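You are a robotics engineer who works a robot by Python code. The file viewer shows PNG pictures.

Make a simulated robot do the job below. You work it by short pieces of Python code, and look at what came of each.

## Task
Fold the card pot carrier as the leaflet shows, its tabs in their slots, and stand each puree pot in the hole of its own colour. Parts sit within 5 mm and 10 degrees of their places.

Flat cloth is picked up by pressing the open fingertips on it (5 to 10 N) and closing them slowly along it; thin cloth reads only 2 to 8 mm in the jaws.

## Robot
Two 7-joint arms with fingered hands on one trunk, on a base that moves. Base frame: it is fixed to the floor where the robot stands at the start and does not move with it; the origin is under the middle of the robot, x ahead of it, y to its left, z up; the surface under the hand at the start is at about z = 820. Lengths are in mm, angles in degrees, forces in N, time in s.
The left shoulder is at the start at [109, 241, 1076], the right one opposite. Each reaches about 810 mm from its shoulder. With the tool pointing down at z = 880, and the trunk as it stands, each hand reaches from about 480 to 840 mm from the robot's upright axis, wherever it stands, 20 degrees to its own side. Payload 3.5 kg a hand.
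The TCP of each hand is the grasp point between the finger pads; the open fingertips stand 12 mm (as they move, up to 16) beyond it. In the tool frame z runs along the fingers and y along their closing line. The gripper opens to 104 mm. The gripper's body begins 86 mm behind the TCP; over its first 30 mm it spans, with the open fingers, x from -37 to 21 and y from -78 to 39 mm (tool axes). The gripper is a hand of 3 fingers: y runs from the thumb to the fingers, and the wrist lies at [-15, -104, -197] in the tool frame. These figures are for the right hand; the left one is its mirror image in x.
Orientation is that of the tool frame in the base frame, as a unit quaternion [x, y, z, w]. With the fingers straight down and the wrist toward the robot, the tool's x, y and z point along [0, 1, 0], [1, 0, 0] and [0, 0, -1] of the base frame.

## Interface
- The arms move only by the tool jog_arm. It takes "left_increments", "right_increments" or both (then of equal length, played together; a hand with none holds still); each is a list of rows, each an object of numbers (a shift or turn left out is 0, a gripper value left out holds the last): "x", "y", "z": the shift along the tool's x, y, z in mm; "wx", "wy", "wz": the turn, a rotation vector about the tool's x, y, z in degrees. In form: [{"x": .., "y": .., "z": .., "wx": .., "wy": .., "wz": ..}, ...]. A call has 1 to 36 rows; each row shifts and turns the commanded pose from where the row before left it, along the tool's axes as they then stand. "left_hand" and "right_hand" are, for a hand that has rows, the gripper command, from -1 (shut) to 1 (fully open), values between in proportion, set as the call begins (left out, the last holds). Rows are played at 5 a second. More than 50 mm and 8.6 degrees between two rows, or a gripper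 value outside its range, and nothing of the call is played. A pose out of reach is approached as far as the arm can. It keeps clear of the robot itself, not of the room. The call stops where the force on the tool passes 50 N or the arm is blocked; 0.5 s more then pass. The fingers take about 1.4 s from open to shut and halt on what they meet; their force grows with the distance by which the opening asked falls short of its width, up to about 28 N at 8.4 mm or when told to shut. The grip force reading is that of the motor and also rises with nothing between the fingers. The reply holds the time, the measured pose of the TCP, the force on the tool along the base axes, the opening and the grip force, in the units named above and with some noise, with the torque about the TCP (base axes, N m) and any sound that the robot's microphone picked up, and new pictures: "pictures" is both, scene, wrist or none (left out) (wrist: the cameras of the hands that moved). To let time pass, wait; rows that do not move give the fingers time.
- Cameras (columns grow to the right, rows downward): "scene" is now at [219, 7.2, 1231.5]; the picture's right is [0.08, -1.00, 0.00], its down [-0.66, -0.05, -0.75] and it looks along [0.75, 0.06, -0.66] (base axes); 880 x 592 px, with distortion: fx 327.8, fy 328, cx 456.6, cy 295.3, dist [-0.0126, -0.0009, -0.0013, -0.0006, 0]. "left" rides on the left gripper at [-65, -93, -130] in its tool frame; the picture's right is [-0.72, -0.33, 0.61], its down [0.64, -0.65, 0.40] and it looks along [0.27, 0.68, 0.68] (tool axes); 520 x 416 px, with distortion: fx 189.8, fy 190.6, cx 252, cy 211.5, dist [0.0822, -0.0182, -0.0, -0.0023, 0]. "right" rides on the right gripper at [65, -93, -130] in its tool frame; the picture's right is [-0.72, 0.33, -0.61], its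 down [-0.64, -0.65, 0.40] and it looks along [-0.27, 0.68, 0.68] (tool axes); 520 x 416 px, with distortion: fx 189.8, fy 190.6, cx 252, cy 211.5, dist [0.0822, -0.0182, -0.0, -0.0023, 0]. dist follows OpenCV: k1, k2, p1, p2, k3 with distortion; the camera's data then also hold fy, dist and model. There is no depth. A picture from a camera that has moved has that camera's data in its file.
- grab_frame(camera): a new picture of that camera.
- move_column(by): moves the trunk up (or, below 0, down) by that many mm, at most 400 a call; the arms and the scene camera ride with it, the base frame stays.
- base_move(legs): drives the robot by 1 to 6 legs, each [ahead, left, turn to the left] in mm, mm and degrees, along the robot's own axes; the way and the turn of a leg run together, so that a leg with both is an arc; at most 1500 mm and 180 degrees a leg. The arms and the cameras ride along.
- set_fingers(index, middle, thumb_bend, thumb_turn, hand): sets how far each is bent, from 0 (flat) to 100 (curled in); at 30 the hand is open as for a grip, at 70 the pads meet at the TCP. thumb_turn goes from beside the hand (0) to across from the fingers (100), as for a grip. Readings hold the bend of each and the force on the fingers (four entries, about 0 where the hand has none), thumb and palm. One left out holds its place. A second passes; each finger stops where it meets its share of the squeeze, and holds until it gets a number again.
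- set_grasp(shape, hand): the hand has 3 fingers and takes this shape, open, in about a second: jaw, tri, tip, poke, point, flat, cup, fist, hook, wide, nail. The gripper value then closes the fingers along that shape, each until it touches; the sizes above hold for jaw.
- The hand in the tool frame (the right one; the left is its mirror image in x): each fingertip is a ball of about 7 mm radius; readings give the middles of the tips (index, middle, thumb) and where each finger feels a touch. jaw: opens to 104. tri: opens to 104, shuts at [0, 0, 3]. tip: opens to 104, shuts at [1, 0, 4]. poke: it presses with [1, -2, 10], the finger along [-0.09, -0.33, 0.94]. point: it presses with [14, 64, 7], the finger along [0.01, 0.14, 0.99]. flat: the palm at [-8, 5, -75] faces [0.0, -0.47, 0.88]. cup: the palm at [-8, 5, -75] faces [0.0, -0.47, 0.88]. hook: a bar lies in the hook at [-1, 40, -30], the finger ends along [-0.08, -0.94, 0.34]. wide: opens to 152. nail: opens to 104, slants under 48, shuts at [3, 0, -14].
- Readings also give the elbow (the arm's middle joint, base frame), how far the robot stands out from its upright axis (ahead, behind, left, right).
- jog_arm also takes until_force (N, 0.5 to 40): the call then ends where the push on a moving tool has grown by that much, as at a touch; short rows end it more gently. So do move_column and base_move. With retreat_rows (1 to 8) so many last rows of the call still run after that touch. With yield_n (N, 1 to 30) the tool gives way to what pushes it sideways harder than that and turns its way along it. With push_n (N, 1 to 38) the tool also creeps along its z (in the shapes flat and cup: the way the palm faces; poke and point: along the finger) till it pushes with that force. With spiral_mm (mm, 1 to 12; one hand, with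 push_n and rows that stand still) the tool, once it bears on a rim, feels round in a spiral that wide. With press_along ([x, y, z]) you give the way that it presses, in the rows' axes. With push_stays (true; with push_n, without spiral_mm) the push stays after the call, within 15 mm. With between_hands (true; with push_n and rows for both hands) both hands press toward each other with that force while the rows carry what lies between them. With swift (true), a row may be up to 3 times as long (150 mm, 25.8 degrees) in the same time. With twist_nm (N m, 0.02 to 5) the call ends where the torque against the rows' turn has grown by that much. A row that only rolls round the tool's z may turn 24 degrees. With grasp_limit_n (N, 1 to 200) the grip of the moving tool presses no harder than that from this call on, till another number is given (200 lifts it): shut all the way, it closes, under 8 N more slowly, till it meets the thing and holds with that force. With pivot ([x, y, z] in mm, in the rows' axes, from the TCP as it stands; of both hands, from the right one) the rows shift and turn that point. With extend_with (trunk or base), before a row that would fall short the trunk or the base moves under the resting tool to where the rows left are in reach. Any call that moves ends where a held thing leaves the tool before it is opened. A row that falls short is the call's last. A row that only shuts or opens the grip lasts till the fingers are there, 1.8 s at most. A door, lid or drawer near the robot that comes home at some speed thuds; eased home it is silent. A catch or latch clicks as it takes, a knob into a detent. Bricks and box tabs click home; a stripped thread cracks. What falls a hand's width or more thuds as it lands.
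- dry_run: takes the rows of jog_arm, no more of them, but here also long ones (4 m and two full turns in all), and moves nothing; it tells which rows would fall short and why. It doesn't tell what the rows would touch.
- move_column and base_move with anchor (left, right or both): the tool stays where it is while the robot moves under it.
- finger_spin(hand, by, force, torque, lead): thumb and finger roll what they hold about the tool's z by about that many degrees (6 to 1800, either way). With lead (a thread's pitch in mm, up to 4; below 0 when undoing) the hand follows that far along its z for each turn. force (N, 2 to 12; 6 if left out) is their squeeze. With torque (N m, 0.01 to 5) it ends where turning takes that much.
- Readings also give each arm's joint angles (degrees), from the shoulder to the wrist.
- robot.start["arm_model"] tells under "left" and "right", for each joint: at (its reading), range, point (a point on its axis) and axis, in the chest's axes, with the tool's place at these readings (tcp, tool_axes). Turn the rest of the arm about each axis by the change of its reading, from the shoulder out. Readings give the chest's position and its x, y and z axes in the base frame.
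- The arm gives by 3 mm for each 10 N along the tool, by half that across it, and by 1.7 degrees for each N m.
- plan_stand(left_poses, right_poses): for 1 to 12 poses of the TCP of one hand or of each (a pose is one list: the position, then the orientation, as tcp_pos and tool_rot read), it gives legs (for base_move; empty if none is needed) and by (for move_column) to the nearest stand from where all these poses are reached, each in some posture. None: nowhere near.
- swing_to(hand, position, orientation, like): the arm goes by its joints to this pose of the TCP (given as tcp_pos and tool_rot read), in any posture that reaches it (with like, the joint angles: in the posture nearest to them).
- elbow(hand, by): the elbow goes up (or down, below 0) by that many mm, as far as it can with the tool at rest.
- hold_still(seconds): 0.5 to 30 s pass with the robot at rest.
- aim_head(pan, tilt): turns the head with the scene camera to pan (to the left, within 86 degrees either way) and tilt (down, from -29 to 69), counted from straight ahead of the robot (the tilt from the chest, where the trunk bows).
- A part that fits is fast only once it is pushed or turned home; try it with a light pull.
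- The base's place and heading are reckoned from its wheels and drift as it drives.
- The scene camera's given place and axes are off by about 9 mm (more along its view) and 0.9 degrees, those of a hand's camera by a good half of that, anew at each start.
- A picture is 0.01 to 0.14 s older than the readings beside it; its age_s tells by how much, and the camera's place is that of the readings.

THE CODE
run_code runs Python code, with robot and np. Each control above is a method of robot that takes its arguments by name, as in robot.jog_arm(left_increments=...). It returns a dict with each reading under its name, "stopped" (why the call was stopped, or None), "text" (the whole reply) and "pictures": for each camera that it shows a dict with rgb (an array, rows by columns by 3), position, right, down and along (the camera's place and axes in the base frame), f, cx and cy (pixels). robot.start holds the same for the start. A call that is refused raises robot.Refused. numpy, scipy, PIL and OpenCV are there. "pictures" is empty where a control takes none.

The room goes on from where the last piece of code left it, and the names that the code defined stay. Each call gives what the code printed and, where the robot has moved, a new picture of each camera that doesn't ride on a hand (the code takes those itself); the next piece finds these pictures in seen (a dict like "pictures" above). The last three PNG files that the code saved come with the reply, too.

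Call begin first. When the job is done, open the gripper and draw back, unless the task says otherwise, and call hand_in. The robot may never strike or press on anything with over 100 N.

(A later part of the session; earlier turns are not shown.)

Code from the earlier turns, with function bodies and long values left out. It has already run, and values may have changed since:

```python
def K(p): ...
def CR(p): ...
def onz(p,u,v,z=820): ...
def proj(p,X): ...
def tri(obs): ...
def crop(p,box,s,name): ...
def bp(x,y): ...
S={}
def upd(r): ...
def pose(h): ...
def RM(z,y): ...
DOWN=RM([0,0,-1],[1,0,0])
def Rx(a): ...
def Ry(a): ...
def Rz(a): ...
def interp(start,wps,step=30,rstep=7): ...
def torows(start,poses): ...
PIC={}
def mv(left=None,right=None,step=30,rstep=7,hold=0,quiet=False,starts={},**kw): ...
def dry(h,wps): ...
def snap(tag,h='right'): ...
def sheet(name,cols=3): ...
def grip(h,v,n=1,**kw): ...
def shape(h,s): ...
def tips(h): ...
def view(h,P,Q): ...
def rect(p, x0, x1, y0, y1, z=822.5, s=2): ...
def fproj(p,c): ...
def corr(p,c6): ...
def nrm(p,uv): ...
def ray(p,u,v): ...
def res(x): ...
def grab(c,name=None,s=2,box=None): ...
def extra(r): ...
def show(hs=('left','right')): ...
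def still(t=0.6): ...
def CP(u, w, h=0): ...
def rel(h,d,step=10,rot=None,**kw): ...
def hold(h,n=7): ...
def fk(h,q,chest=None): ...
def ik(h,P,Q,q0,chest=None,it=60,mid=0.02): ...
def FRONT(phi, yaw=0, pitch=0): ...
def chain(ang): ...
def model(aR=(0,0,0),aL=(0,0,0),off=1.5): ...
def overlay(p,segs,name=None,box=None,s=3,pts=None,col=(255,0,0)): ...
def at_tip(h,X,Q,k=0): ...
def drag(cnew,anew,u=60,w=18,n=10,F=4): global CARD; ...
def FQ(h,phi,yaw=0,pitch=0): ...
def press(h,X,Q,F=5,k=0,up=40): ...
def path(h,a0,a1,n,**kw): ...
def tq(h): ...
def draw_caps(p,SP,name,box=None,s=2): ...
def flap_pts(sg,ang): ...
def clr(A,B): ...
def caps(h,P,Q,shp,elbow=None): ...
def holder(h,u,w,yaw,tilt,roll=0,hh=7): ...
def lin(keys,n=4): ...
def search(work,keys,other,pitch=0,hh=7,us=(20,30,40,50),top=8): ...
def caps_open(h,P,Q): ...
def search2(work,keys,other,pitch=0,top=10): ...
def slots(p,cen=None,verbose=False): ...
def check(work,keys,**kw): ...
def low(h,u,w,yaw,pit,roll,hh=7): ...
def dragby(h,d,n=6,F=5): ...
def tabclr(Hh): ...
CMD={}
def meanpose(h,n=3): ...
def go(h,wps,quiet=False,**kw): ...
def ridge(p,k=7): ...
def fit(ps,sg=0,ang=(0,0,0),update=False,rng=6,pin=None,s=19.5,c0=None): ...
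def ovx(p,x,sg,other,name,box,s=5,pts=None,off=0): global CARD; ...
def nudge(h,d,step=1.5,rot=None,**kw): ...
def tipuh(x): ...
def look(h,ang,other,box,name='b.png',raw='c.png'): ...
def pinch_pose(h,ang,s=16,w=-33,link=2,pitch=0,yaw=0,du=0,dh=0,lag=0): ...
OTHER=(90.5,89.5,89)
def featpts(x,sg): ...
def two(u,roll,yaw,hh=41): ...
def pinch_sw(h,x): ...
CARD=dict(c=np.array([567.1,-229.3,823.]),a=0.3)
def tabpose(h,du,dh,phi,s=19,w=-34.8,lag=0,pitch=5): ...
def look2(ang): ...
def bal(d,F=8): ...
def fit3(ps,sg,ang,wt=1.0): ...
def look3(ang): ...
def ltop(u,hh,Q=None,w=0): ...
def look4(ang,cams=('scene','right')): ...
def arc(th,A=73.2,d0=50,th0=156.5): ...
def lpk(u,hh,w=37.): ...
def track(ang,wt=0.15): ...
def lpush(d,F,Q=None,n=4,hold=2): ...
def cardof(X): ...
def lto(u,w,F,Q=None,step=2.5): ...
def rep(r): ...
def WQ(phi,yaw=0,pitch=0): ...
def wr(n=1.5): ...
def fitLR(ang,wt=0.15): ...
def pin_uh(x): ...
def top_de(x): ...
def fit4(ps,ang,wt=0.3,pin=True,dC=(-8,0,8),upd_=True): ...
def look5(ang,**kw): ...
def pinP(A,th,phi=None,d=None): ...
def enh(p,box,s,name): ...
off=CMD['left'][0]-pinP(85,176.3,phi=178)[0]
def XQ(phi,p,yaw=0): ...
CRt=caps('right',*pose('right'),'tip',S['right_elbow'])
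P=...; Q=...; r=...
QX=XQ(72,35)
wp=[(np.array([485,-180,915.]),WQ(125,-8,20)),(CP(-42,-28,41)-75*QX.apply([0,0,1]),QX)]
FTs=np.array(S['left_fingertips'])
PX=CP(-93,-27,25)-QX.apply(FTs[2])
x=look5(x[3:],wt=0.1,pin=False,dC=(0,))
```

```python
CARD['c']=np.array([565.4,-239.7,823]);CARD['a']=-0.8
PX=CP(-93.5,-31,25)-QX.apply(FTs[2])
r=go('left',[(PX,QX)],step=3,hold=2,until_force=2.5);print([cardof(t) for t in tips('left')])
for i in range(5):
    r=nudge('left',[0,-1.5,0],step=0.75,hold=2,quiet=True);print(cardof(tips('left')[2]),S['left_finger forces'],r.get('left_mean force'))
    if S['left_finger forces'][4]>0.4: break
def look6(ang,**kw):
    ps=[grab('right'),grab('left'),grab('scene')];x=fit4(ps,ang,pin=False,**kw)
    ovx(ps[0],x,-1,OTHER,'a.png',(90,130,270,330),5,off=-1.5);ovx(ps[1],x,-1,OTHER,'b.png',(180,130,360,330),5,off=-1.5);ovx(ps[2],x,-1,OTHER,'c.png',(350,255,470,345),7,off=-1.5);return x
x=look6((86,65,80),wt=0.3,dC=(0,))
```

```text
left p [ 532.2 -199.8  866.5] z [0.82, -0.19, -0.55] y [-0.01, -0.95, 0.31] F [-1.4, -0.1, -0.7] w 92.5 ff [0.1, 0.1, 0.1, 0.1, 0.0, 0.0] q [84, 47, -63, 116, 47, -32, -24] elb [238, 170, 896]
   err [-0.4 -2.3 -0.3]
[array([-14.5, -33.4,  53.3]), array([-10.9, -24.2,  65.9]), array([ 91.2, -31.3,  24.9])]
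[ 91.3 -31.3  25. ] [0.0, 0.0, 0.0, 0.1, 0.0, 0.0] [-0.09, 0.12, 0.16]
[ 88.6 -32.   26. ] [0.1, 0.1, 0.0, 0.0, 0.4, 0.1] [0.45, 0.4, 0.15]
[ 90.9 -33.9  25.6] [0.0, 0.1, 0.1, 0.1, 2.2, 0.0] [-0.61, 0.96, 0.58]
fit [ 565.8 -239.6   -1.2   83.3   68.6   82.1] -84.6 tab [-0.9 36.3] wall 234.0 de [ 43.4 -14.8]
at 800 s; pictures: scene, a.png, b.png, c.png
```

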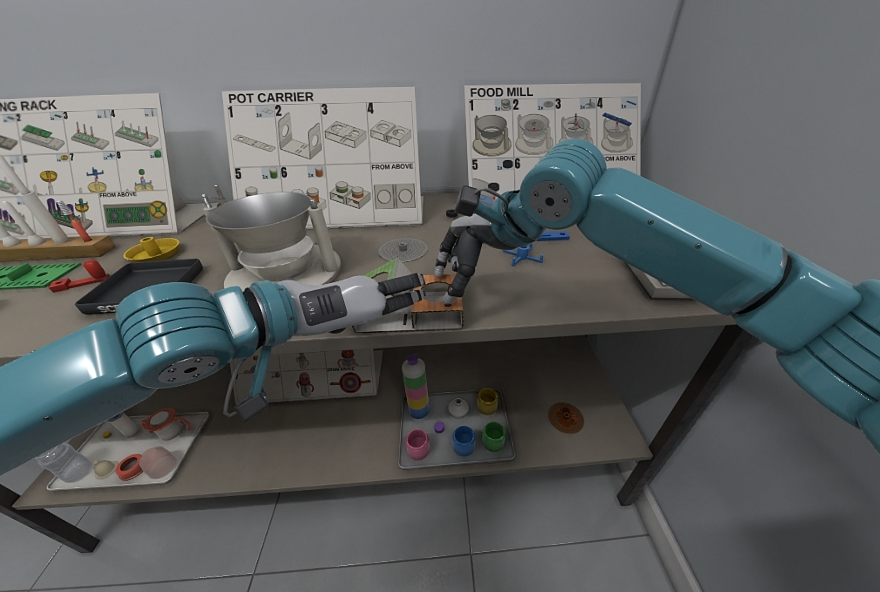

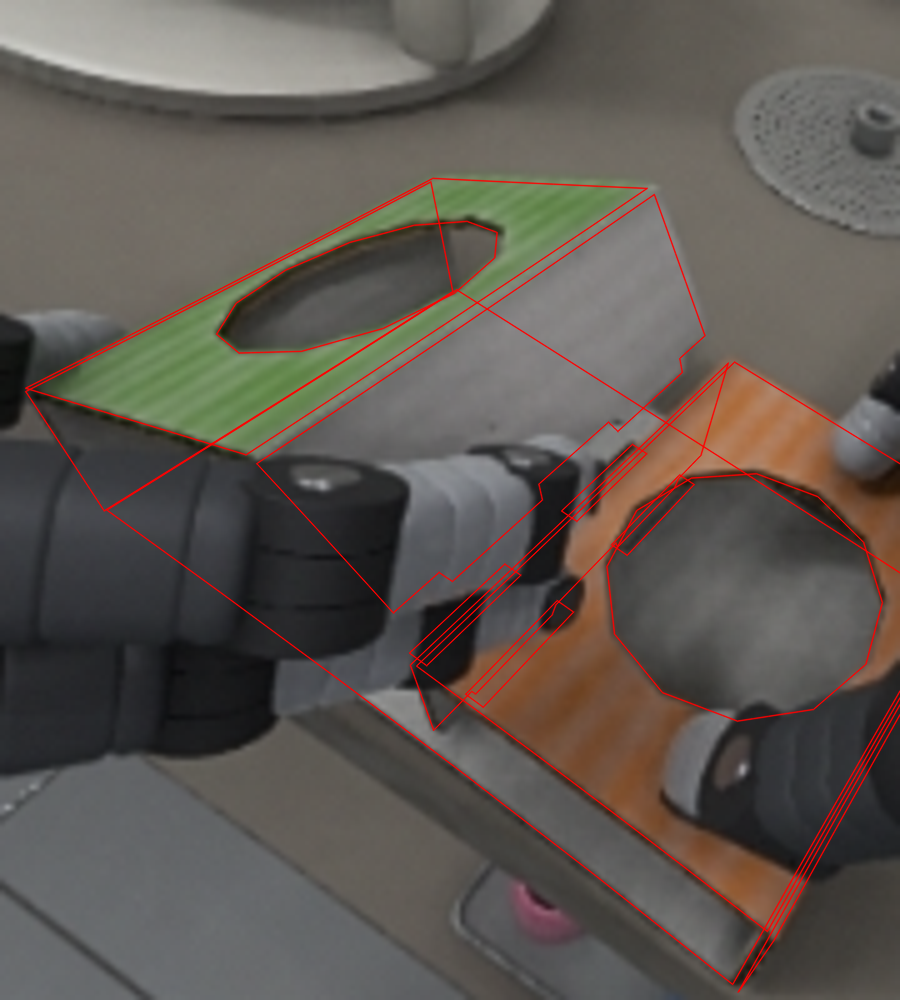

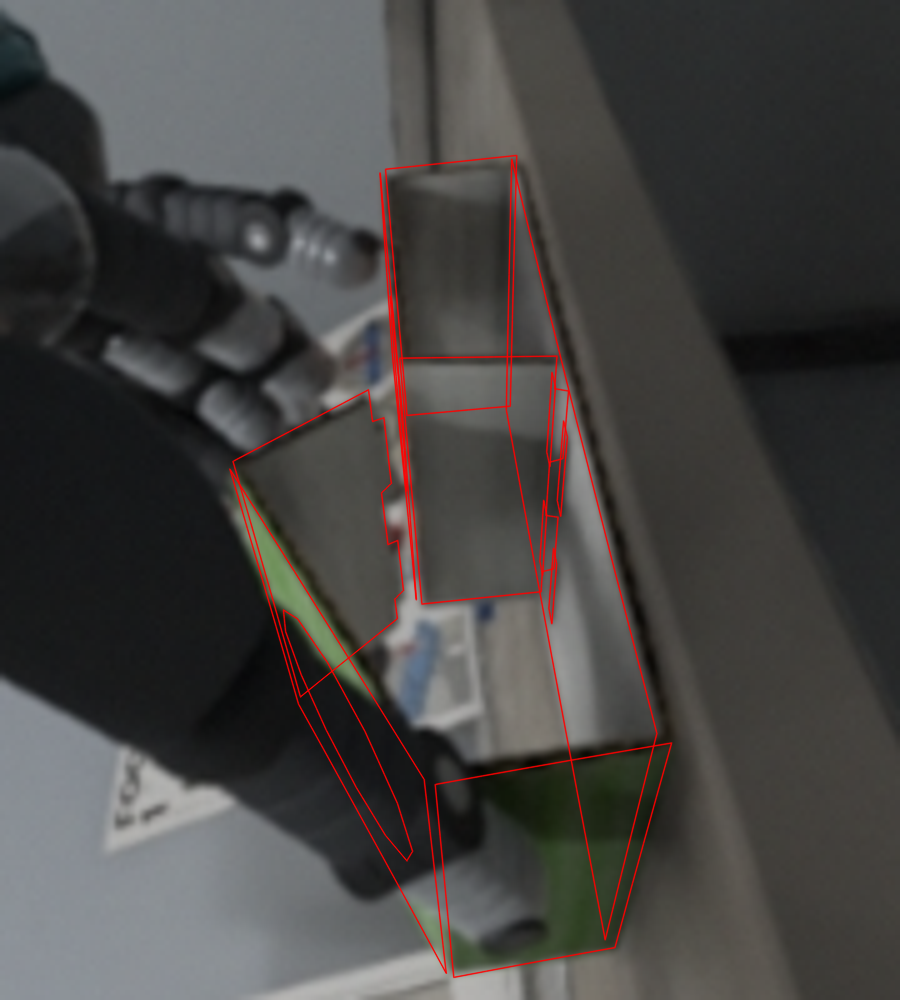

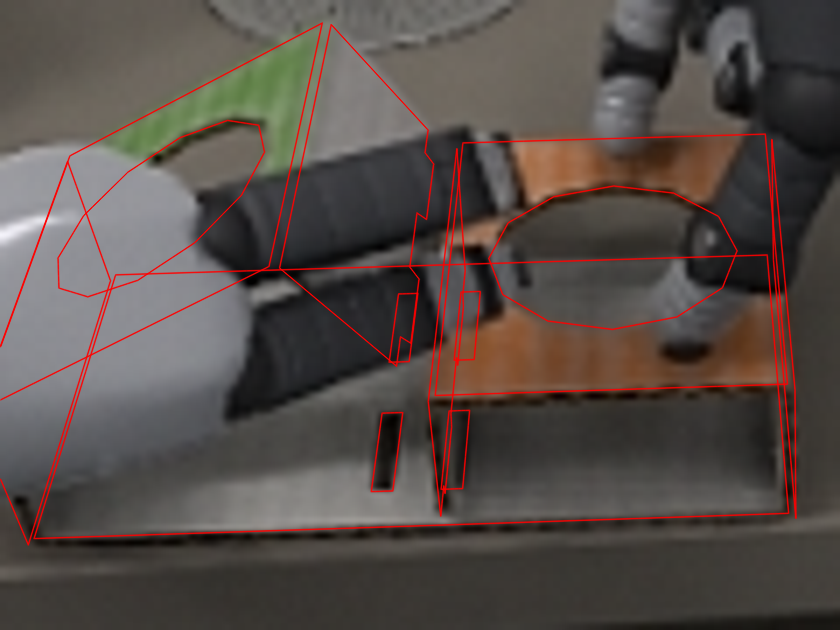

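```python
for b in (44,48,51):
    r=upd(robot.set_fingers(hand='left',index=b));extra(r);print(b,S['left_bend'],cardof(tips('left')[0]),cardof(tips('left')[2]),S['left_finger forces'],S['left_force'])
    x=look6(x[3:]+[0,0,5],wt=0.3,dC=(-4,4))
    if x[5]>108: break
```

```text
44 [39.0, 33.0, 34.0, 98.0] [-12.  -34.4  51.2] [ 87.6 -33.2  25.3] [0.1, 0.1, 0.0, 0.0, 1.1, 0.0] [-0.5, 1.7, 0.0]
fit [ 565.5 -240.2   -1.2   82.3   70.3   79. ] -85.4 tab [-1.8 36.3] wall 231.7 de [ 41.4 -14.7]
48 [49.0, 33.0, 34.0, 98.0] [  0.3 -35.9  47.5] [ 88.  -32.6  25.4] [0.9, 0.1, 0.0, 0.1, 1.1, 0.0] [0.0, -0.4, 0.7]
fit [ 564.8 -240.6   -1.    82.2   71.8   88.6] -80.2 tab [ 3.2 31.1] wall 242.7 de [ 35.4 -12.6]
51 [53.0, 33.0, 34.0, 98.0] [  4.2 -33.4  44.7] [ 87.5 -31.   24.6] [1.5, 0.0, 0.0, 0.0, 1.4, 0.0] [-0.6, 0.4, -0.4]
fit [ 565.  -241.1   -1.    86.5   65.2   98.1] -77.6 tab [ 6.  32.1] wall 249.8 de [ 30.2 -13.9]
at 804 s; pictures: scene, a.png, b.png, c.png
```

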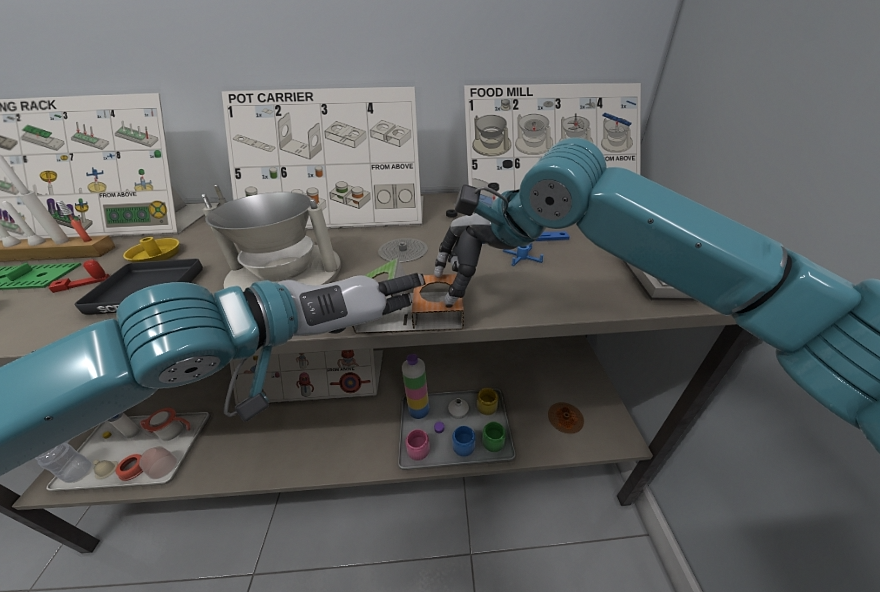

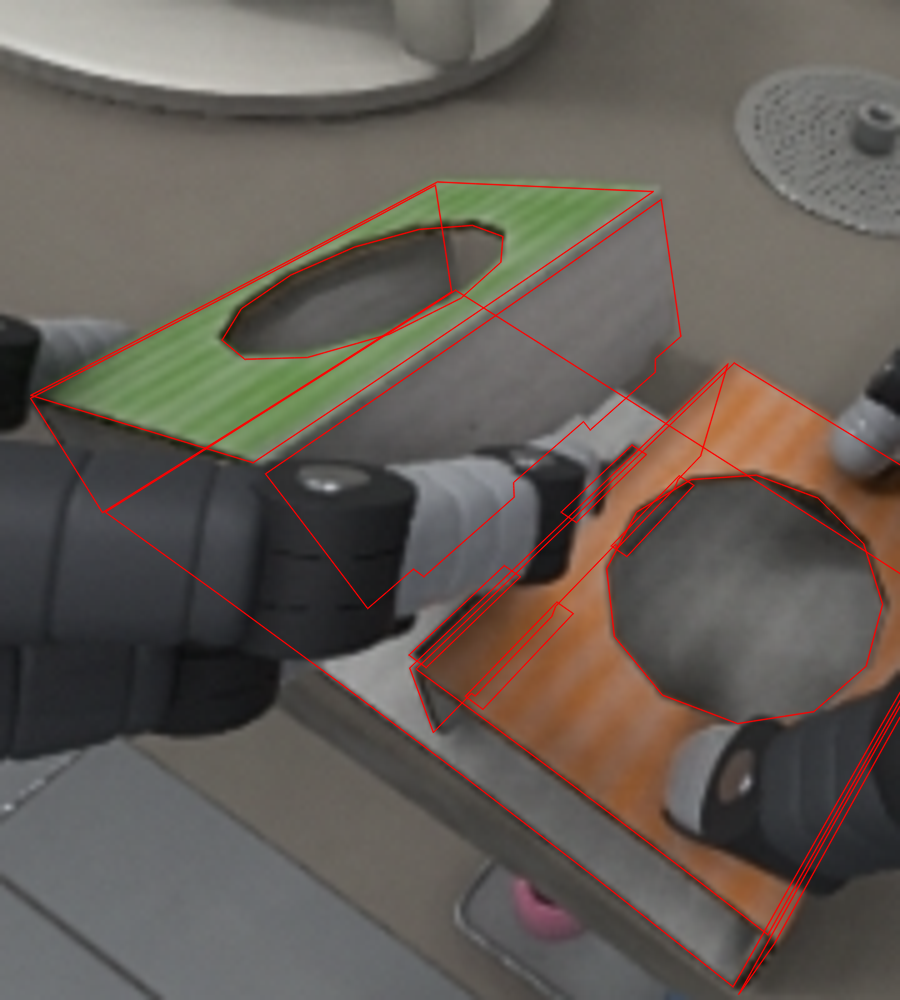

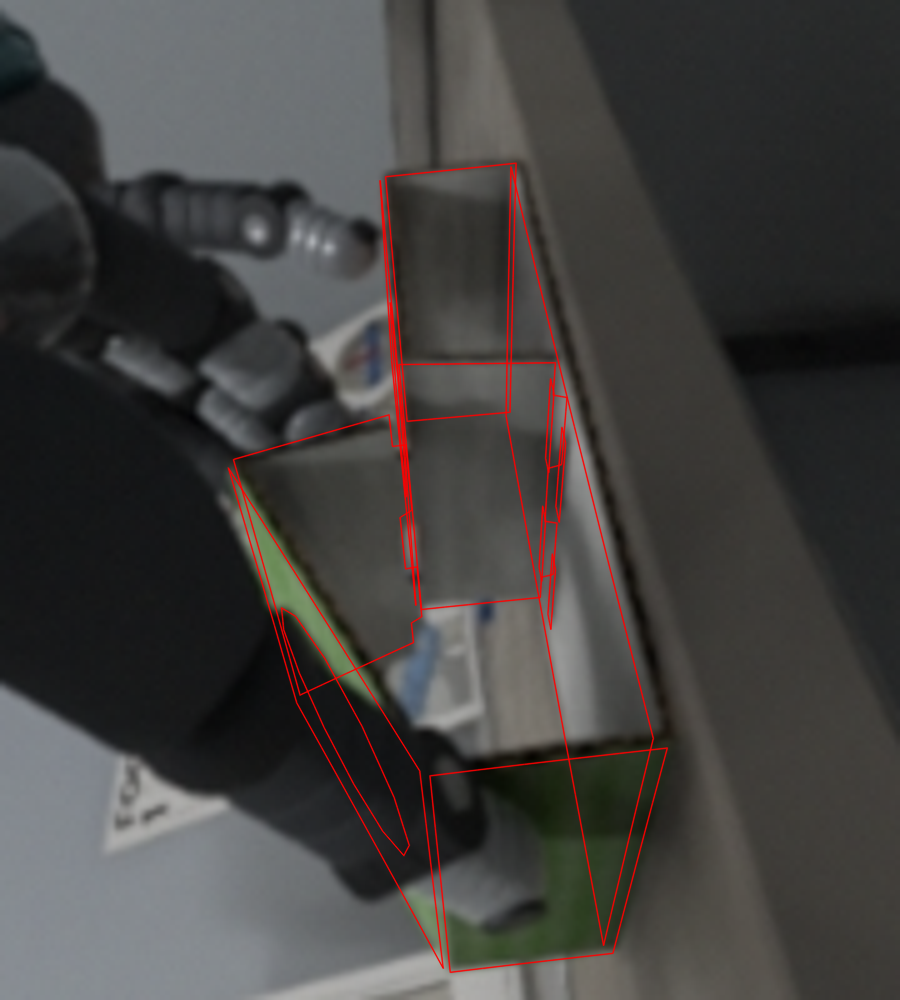

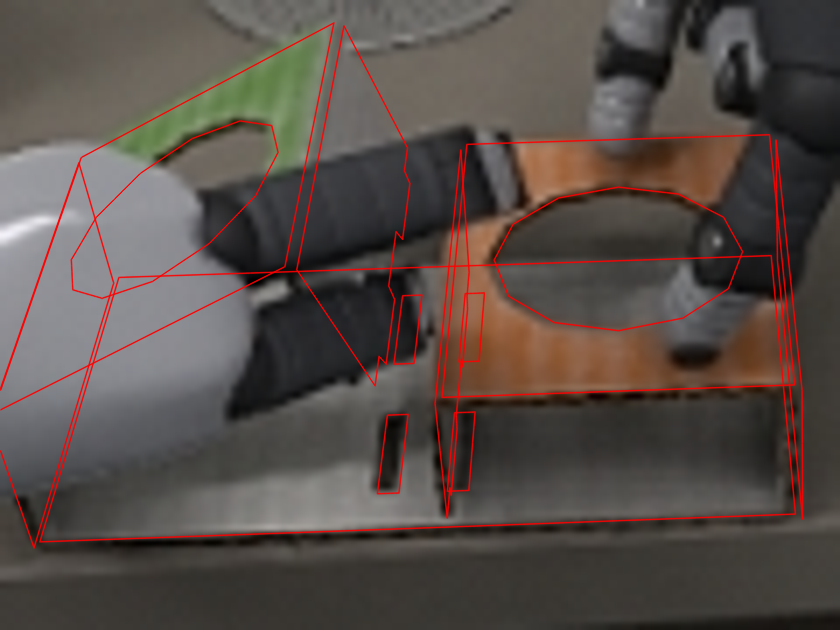

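```python
for b in (54,56,58):
    r=upd(robot.set_fingers(hand='left',index=b));extra(r);print(b,S['left_bend'],cardof(tips('left')[0]),cardof(tips('left')[2]),S['left_finger forces'],S['left_force'])
    x=look6(x[3:]+[0,0,5],wt=0.3,dC=(-4,4))
    if x[5]>111: break
```

```text
54 [55.0, 33.0, 34.0, 98.0] [  7.7 -34.2  42.8] [ 87.8 -31.2  24.6] [1.8, 0.0, 0.0, 0.0, 1.4, 0.0] [0.4, -0.6, -0.4]
fit [ 565.  -241.2   -1.    85.4   68.2  105.1] -76.9 tab [10.9 28.5] wall 258.7 de [ 29.4 -13.3]
56 [58.0, 33.0, 34.0, 98.0] [ 11.8 -32.9  44. ] [ 88.  -31.   24.6] [2.3, 0.1, 0.0, 0.1, 1.3, 0.1] [-0.8, -1.1, 1.1]
fit [ 564.3 -240.3   -1.2   86.6   66.2  115.3] -80.7 tab [16.4 28.7] wall 268.1 de [ 27.9 -12.3]
at 807 s; pictures: scene, a.png, b.png, c.png
```

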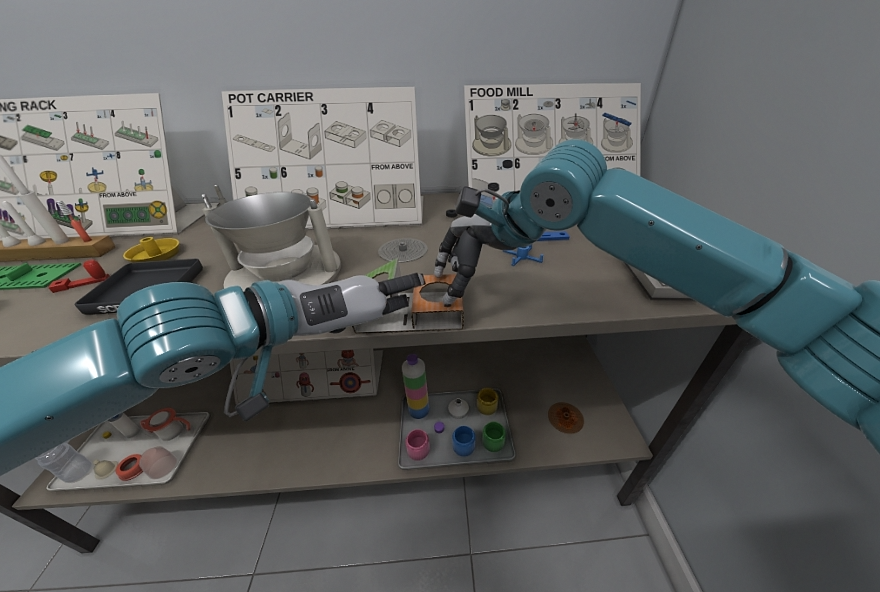

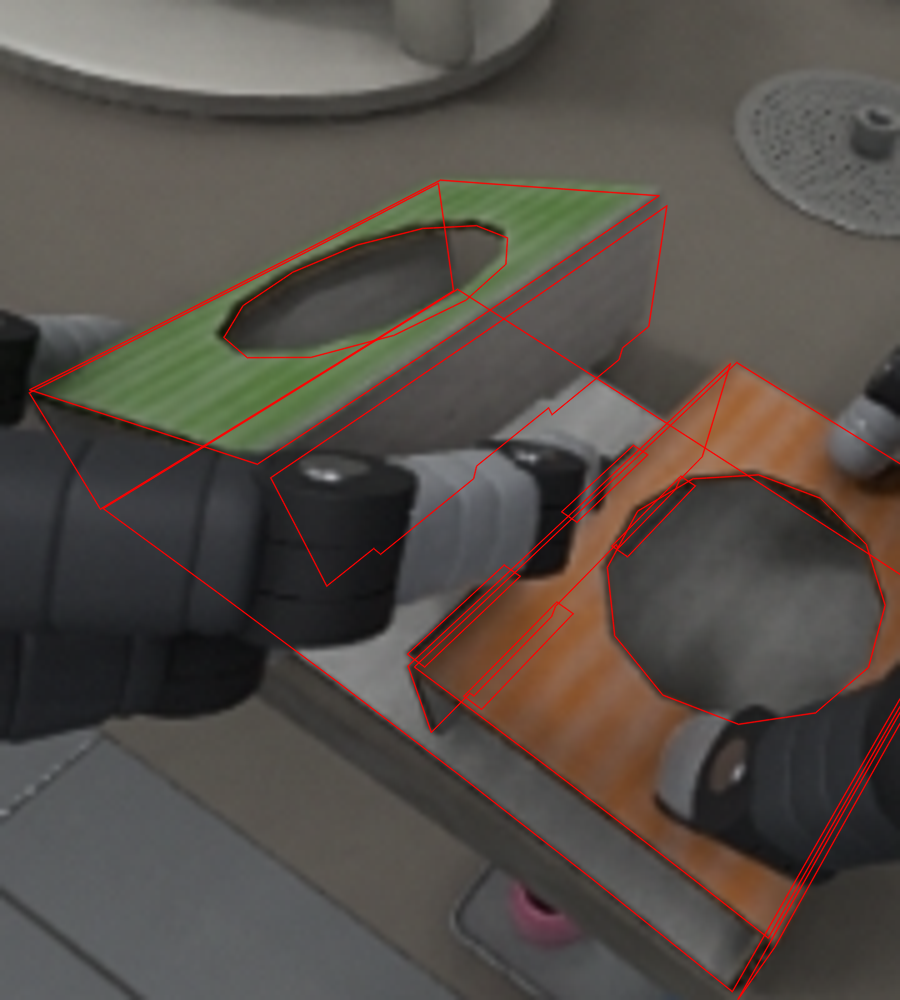

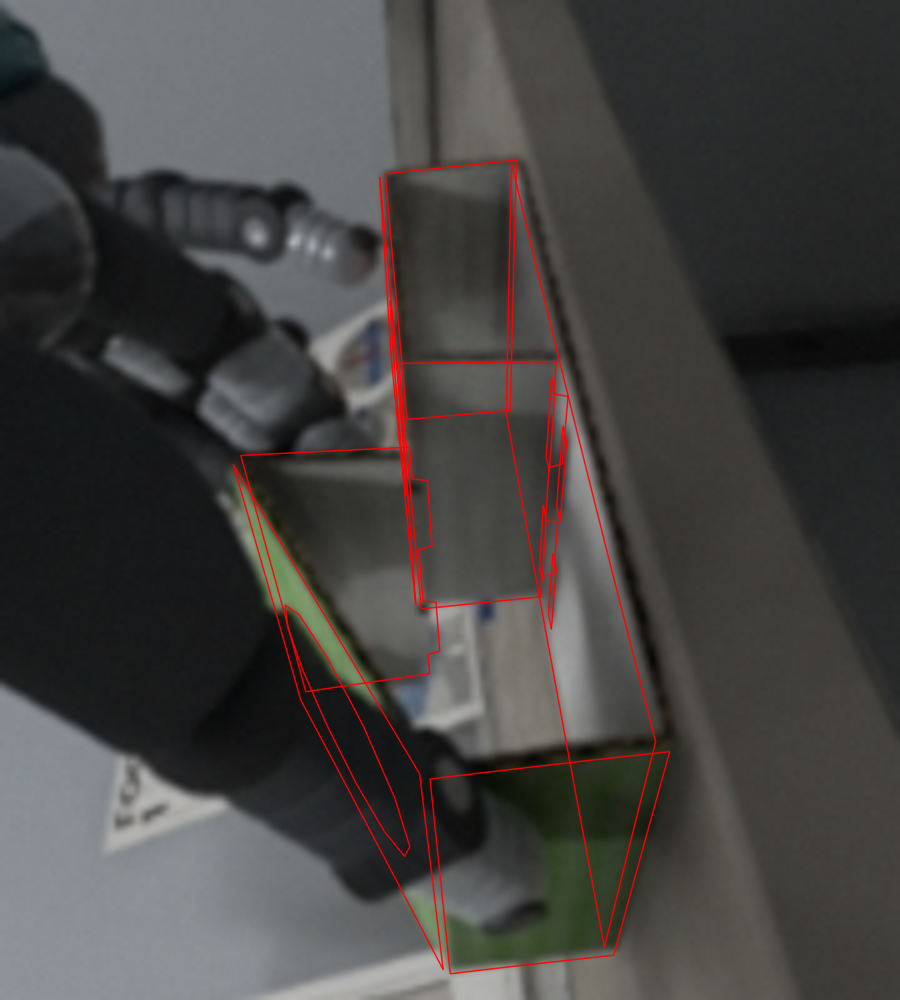

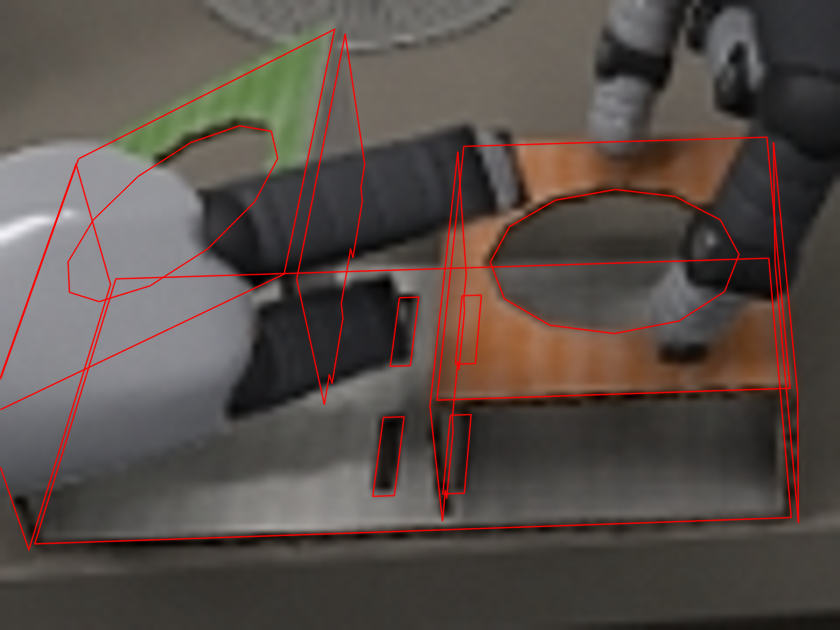

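```python
upd(robot.hold_still(seconds=5))
r=upd(robot.set_fingers(hand='left',index=32));extra(r);upd(robot.hold_still(seconds=4));print(S['left_bend'],S['left_finger forces'])
x=look6((85,66,90),wt=0.3,dC=(-4,4))
for p in ('left','right','scene'): fit4([PIC[p]],x[3:],pin=False,upd_=False,dC=(0,))
```

```text
[41.0, 33.0, 35.0, 98.0] [0.0, 0.1, 0.0, 0.1, 0.2, 0.0]
fit [ 564.7 -240.8   -0.9   86.1   66.9   87. ] -77.2 tab [ 0.  33.3] wall 240.0 de [ 37.9 -14.7]
fit [ 562.9 -240.2   -1.    86.1   67.3   89.4] -24.4 tab [ 1.3 32. ] wall 242.7 de [ 38.6 -14.7]
fit [ 564.9 -241.    -0.8   81.    71.    87. ] -23.0 tab [ 3.  34.4] wall 238.9 de [ 40.2 -16.4]
fit [ 564.5 -240.2   -1.    89.7   59.8   95. ] -36.8 tab [ 2.4 35.8] wall 244.5 de [ 35.6 -16.3]
at 817 s; pictures: scene, a.png, b.png, c.png
```

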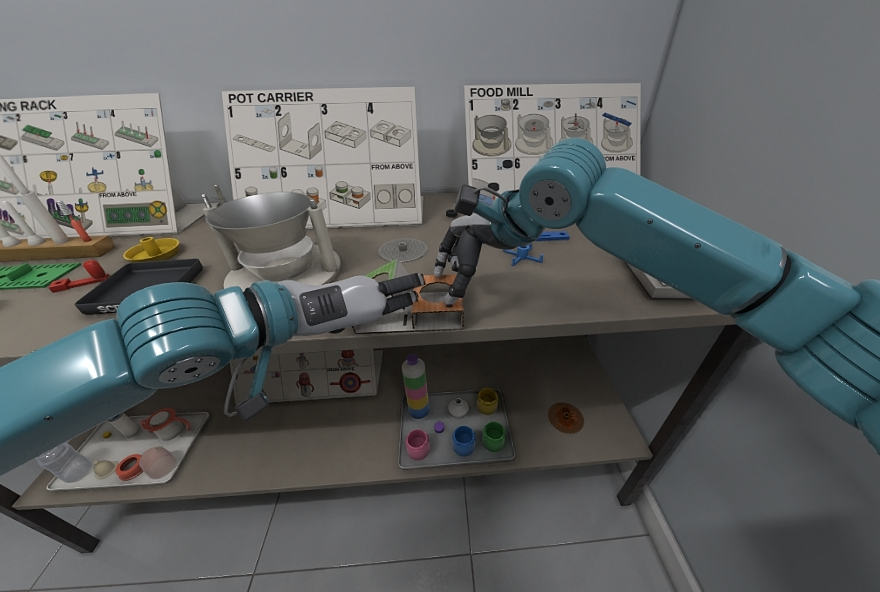

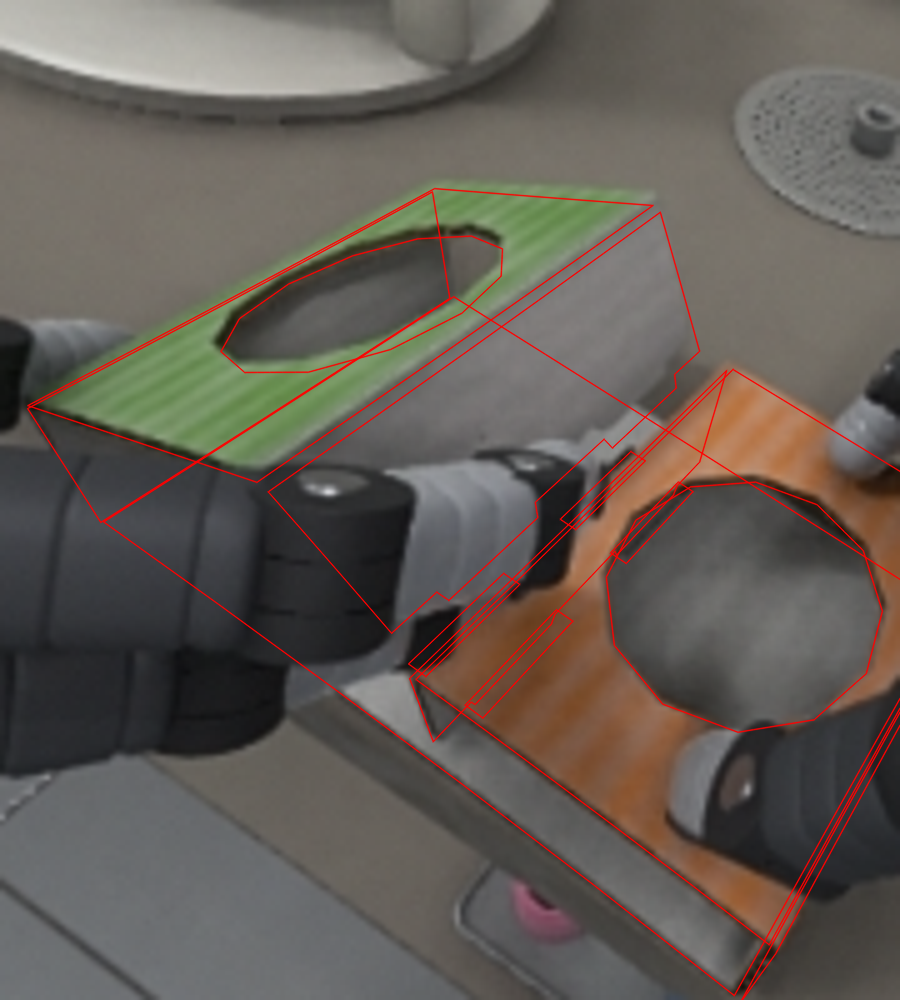

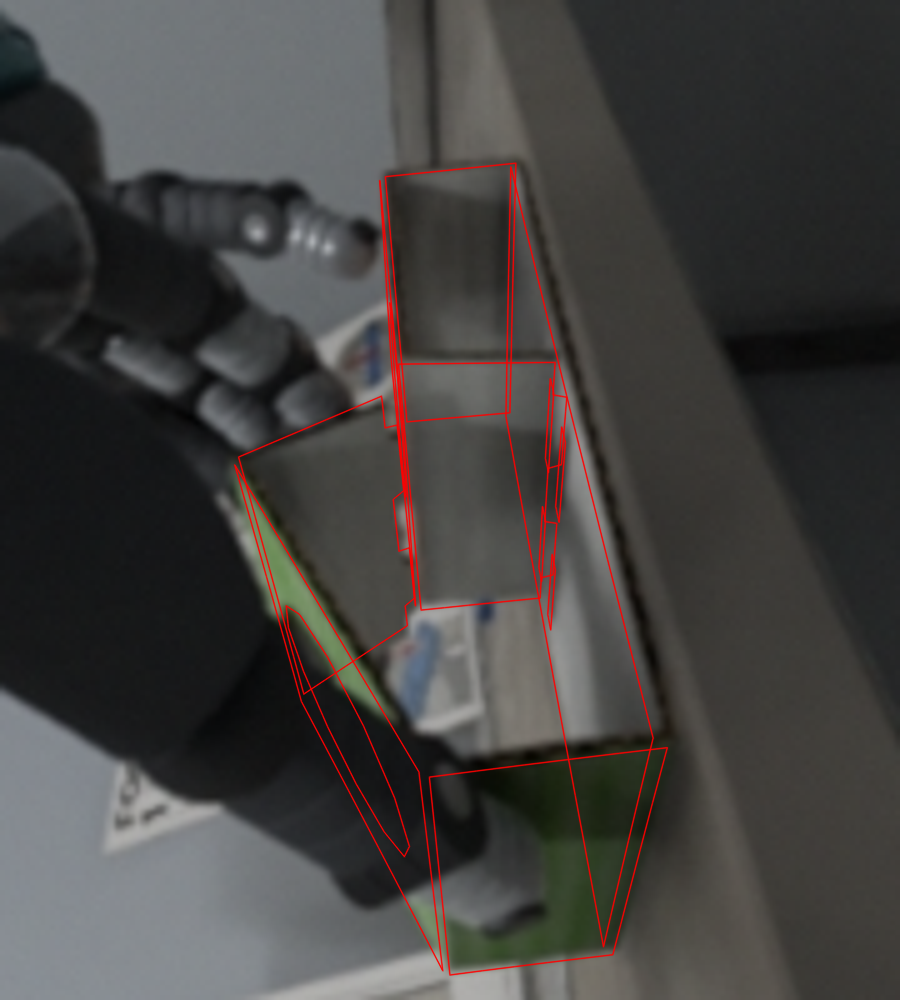

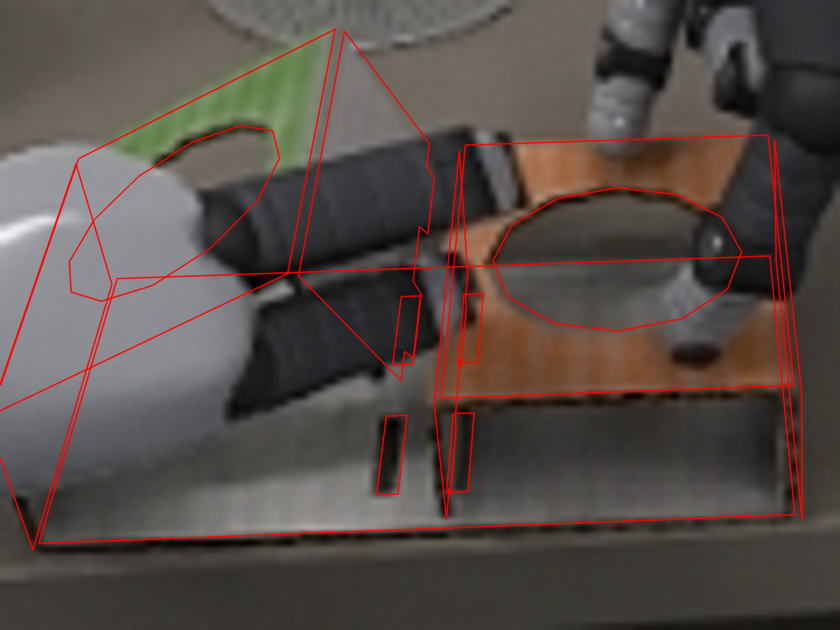

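```python
r=nudge('left',[0,2.5,0],step=1.5,hold=3,left_hand=0.92,quiet=True);print([cardof(t) for t in tips('left')])
r=nudge('left',-70*QX.apply([0,0,1])+[0,-8,0],step=6,hold=2,until_force=3)
x=look6((85,66,90),wt=0.3,dC=(-4,4))
for p in ('left','right','scene'): fit4([PIC[p]],x[3:],pin=False,upd_=False,dC=(0,))
```

```text
[array([-16.9, -33.9,  54. ]), array([-12. , -23.5,  66.6]), array([ 94.6, -31.7,  25.2])]
left p [ 474.1 -194.7  903.8] z [0.82, -0.18, -0.55] y [-0.01, -0.95, 0.3] F [1.6, -0.5, 1.0] w 96.5 ff [0.1, 0.1, 0.0, 0.1, 0.0, 0.0] q [84, 52, -58, 130, 45, -41, -16] elb [218, 194, 906]
   err [-1.3 -0.2 -1.2]
fit [ 564.9 -239.7   -0.7   88.1   63.8   89.7] -88.4 tab [ 0.3 34. ] wall 241.6 de [52.  22.9]
fit [ 563.2 -240.    -0.8   85.6   67.6   87.1] -27.6 tab [ 0.4 32.9] wall 240.3 de [52.7 23.6]
fit [ 565.  -239.9   -0.7   85.8   65.7   87.1] -28.7 tab [ 0.2 35.2] wall 238.7 de [53.2 22.1]
fit [ 564.3 -239.2   -0.6  113.4   27.1  101.5] -42.6 tab [-6.5 42.6] wall 242.0 de [46.2 23.5]
at 822 s; pictures: scene, a.png, b.png, c.png
```

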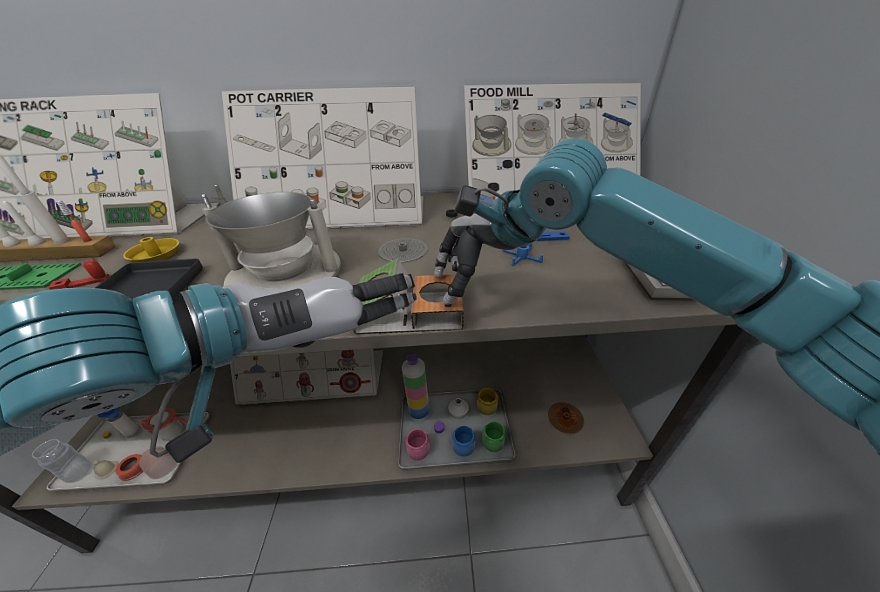

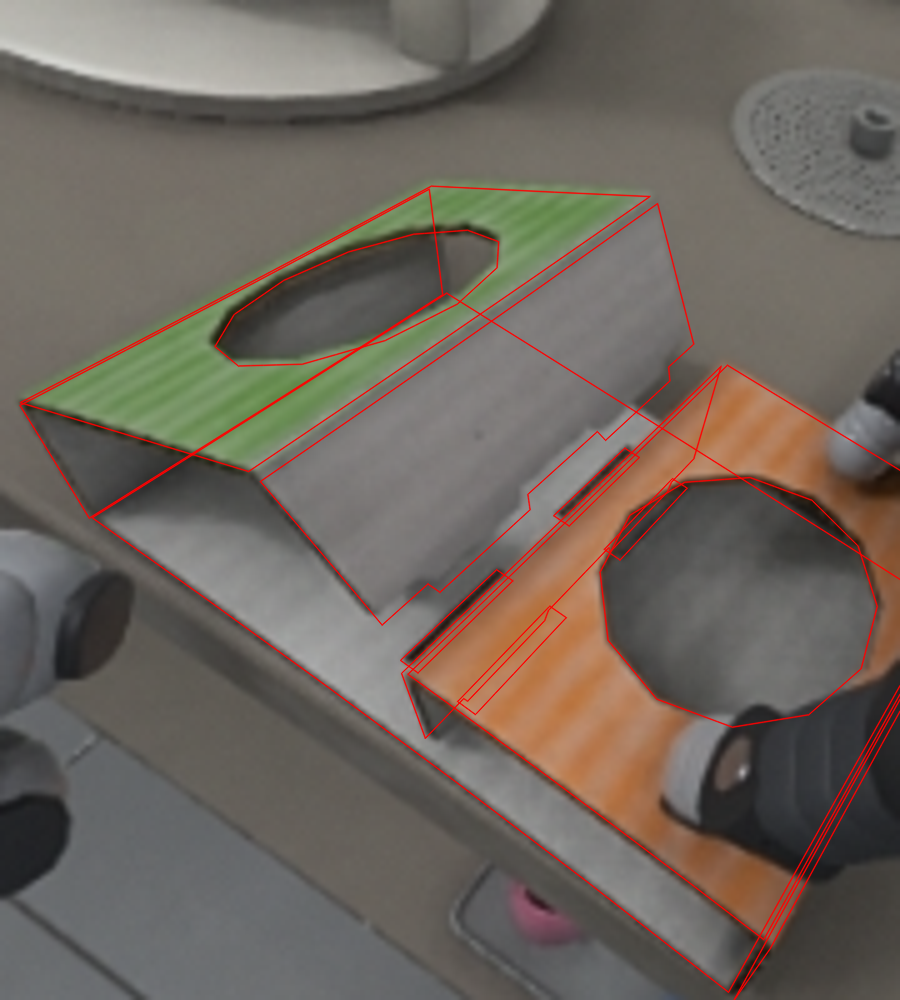

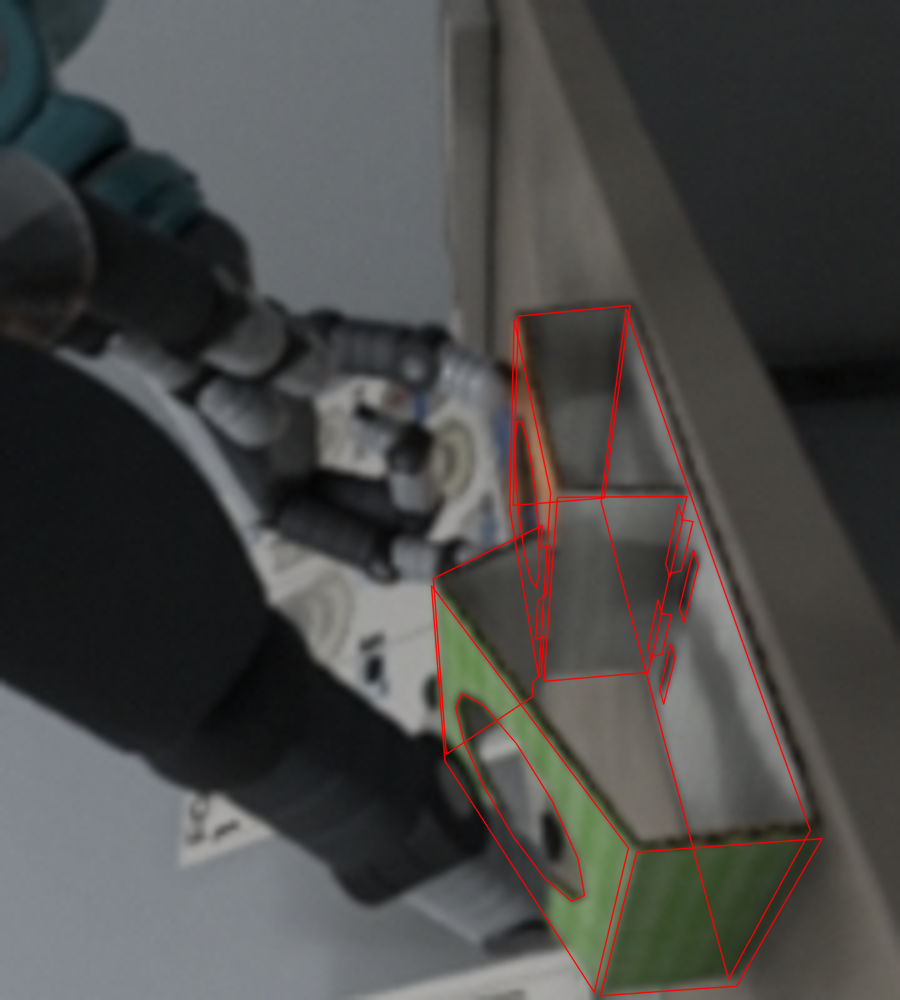

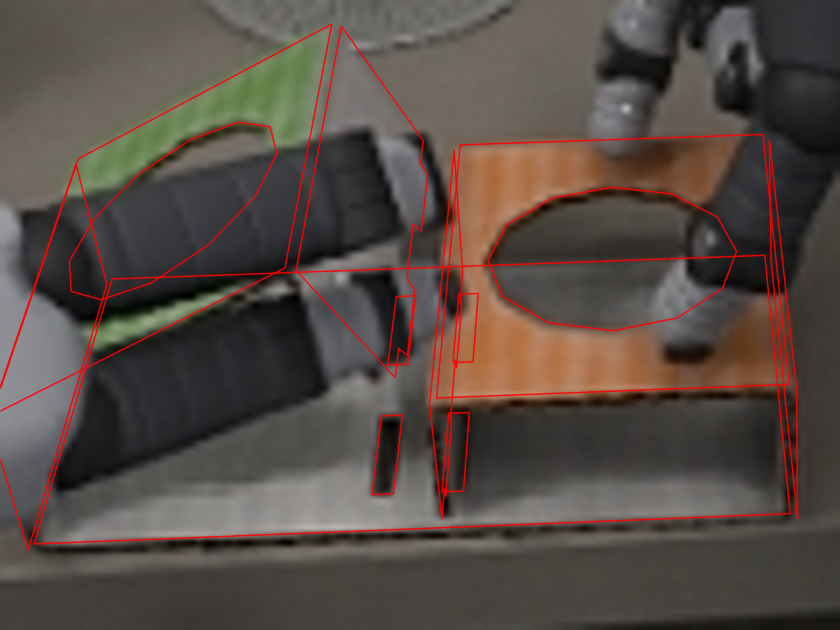

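```python
CMD.clear();CARD['c']=np.array([564.9,-239.8,823]);CARD['a']=-0.7
mv(left=[(np.array([478,-180,915.]),WQ(100,-8,28))],step=15,rstep=7,quiet=True)
shape('left','tip');grip('left',17/52-1,5,grasp_limit_n=12)
rel('right',[0,0,10],step=4,hold=1,quiet=True)
Q=Rz(10)*Rx(25)*DOWN;P=CP(30,0.5,52)-Q.apply(np.array(S['right_fingertips'])[[0,2]].mean(0))
mv(right=[(P,Q)],step=8,hold=2,quiet=True)
rel('right',[0,0,-12],step=1.5,until_force=2.5,quiet=True);bal(0.5,9)
print([cardof(t) for t in tips('right')[[0,2]]])
DP=54.;WP=-33.5
P,Q=pinP(86,151.5);CMD.clear()
go('left',[(P+[-42,6,12],Q),(P+[-32,3,2],Q)],step=12,rstep=7,hold=3)
x=look6((86,65.5,88),wt=0.3,dC=(0,));print([cardof(t) for t in tips('left')],top_de(x))
```

```text
>> stopped in row 8 (right hand): the force on the tool changed by as much as was asked; the commanded pose now lies on the row's line, as far along as the tool got
[3.9, 0.0, 0.0, 0.0, 6.0, 0.0] [0.3, -1.3, 9.3]
[array([-23.7,  34.6,  42.6]), array([-37.7, -37.6,  44.5])]
left p [ 496.  -203.2  884.2] z [0.96, -0.15, -0.26] y [-0.3, -0.44, -0.85] F [0.0, -1.0, -1.1] w 18.8 ff [0.0, 0.0, 0.0, 0.0, 0.0, 0.1] q [112, 38, -83, 122, 60, -69, -82] elb [283, 135, 1000]
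   err [-0.6  0.6 -0.7]
fit [ 562.9 -239.3   -0.5   89.3   62.1   93.3] -76.3 tab [ 1.6 33.8] wall 244.6 de [50.6  3.9]
[array([ 28.4, -67.5,  46.4]), array([  36. , -111.2,   81.1]), array([ 42.3, -60.5,  74.2])] (np.float64(50.59062035216698), np.float64(3.9155119500413846))
at 838 s; pictures: scene, a.png, b.png, c.png
```

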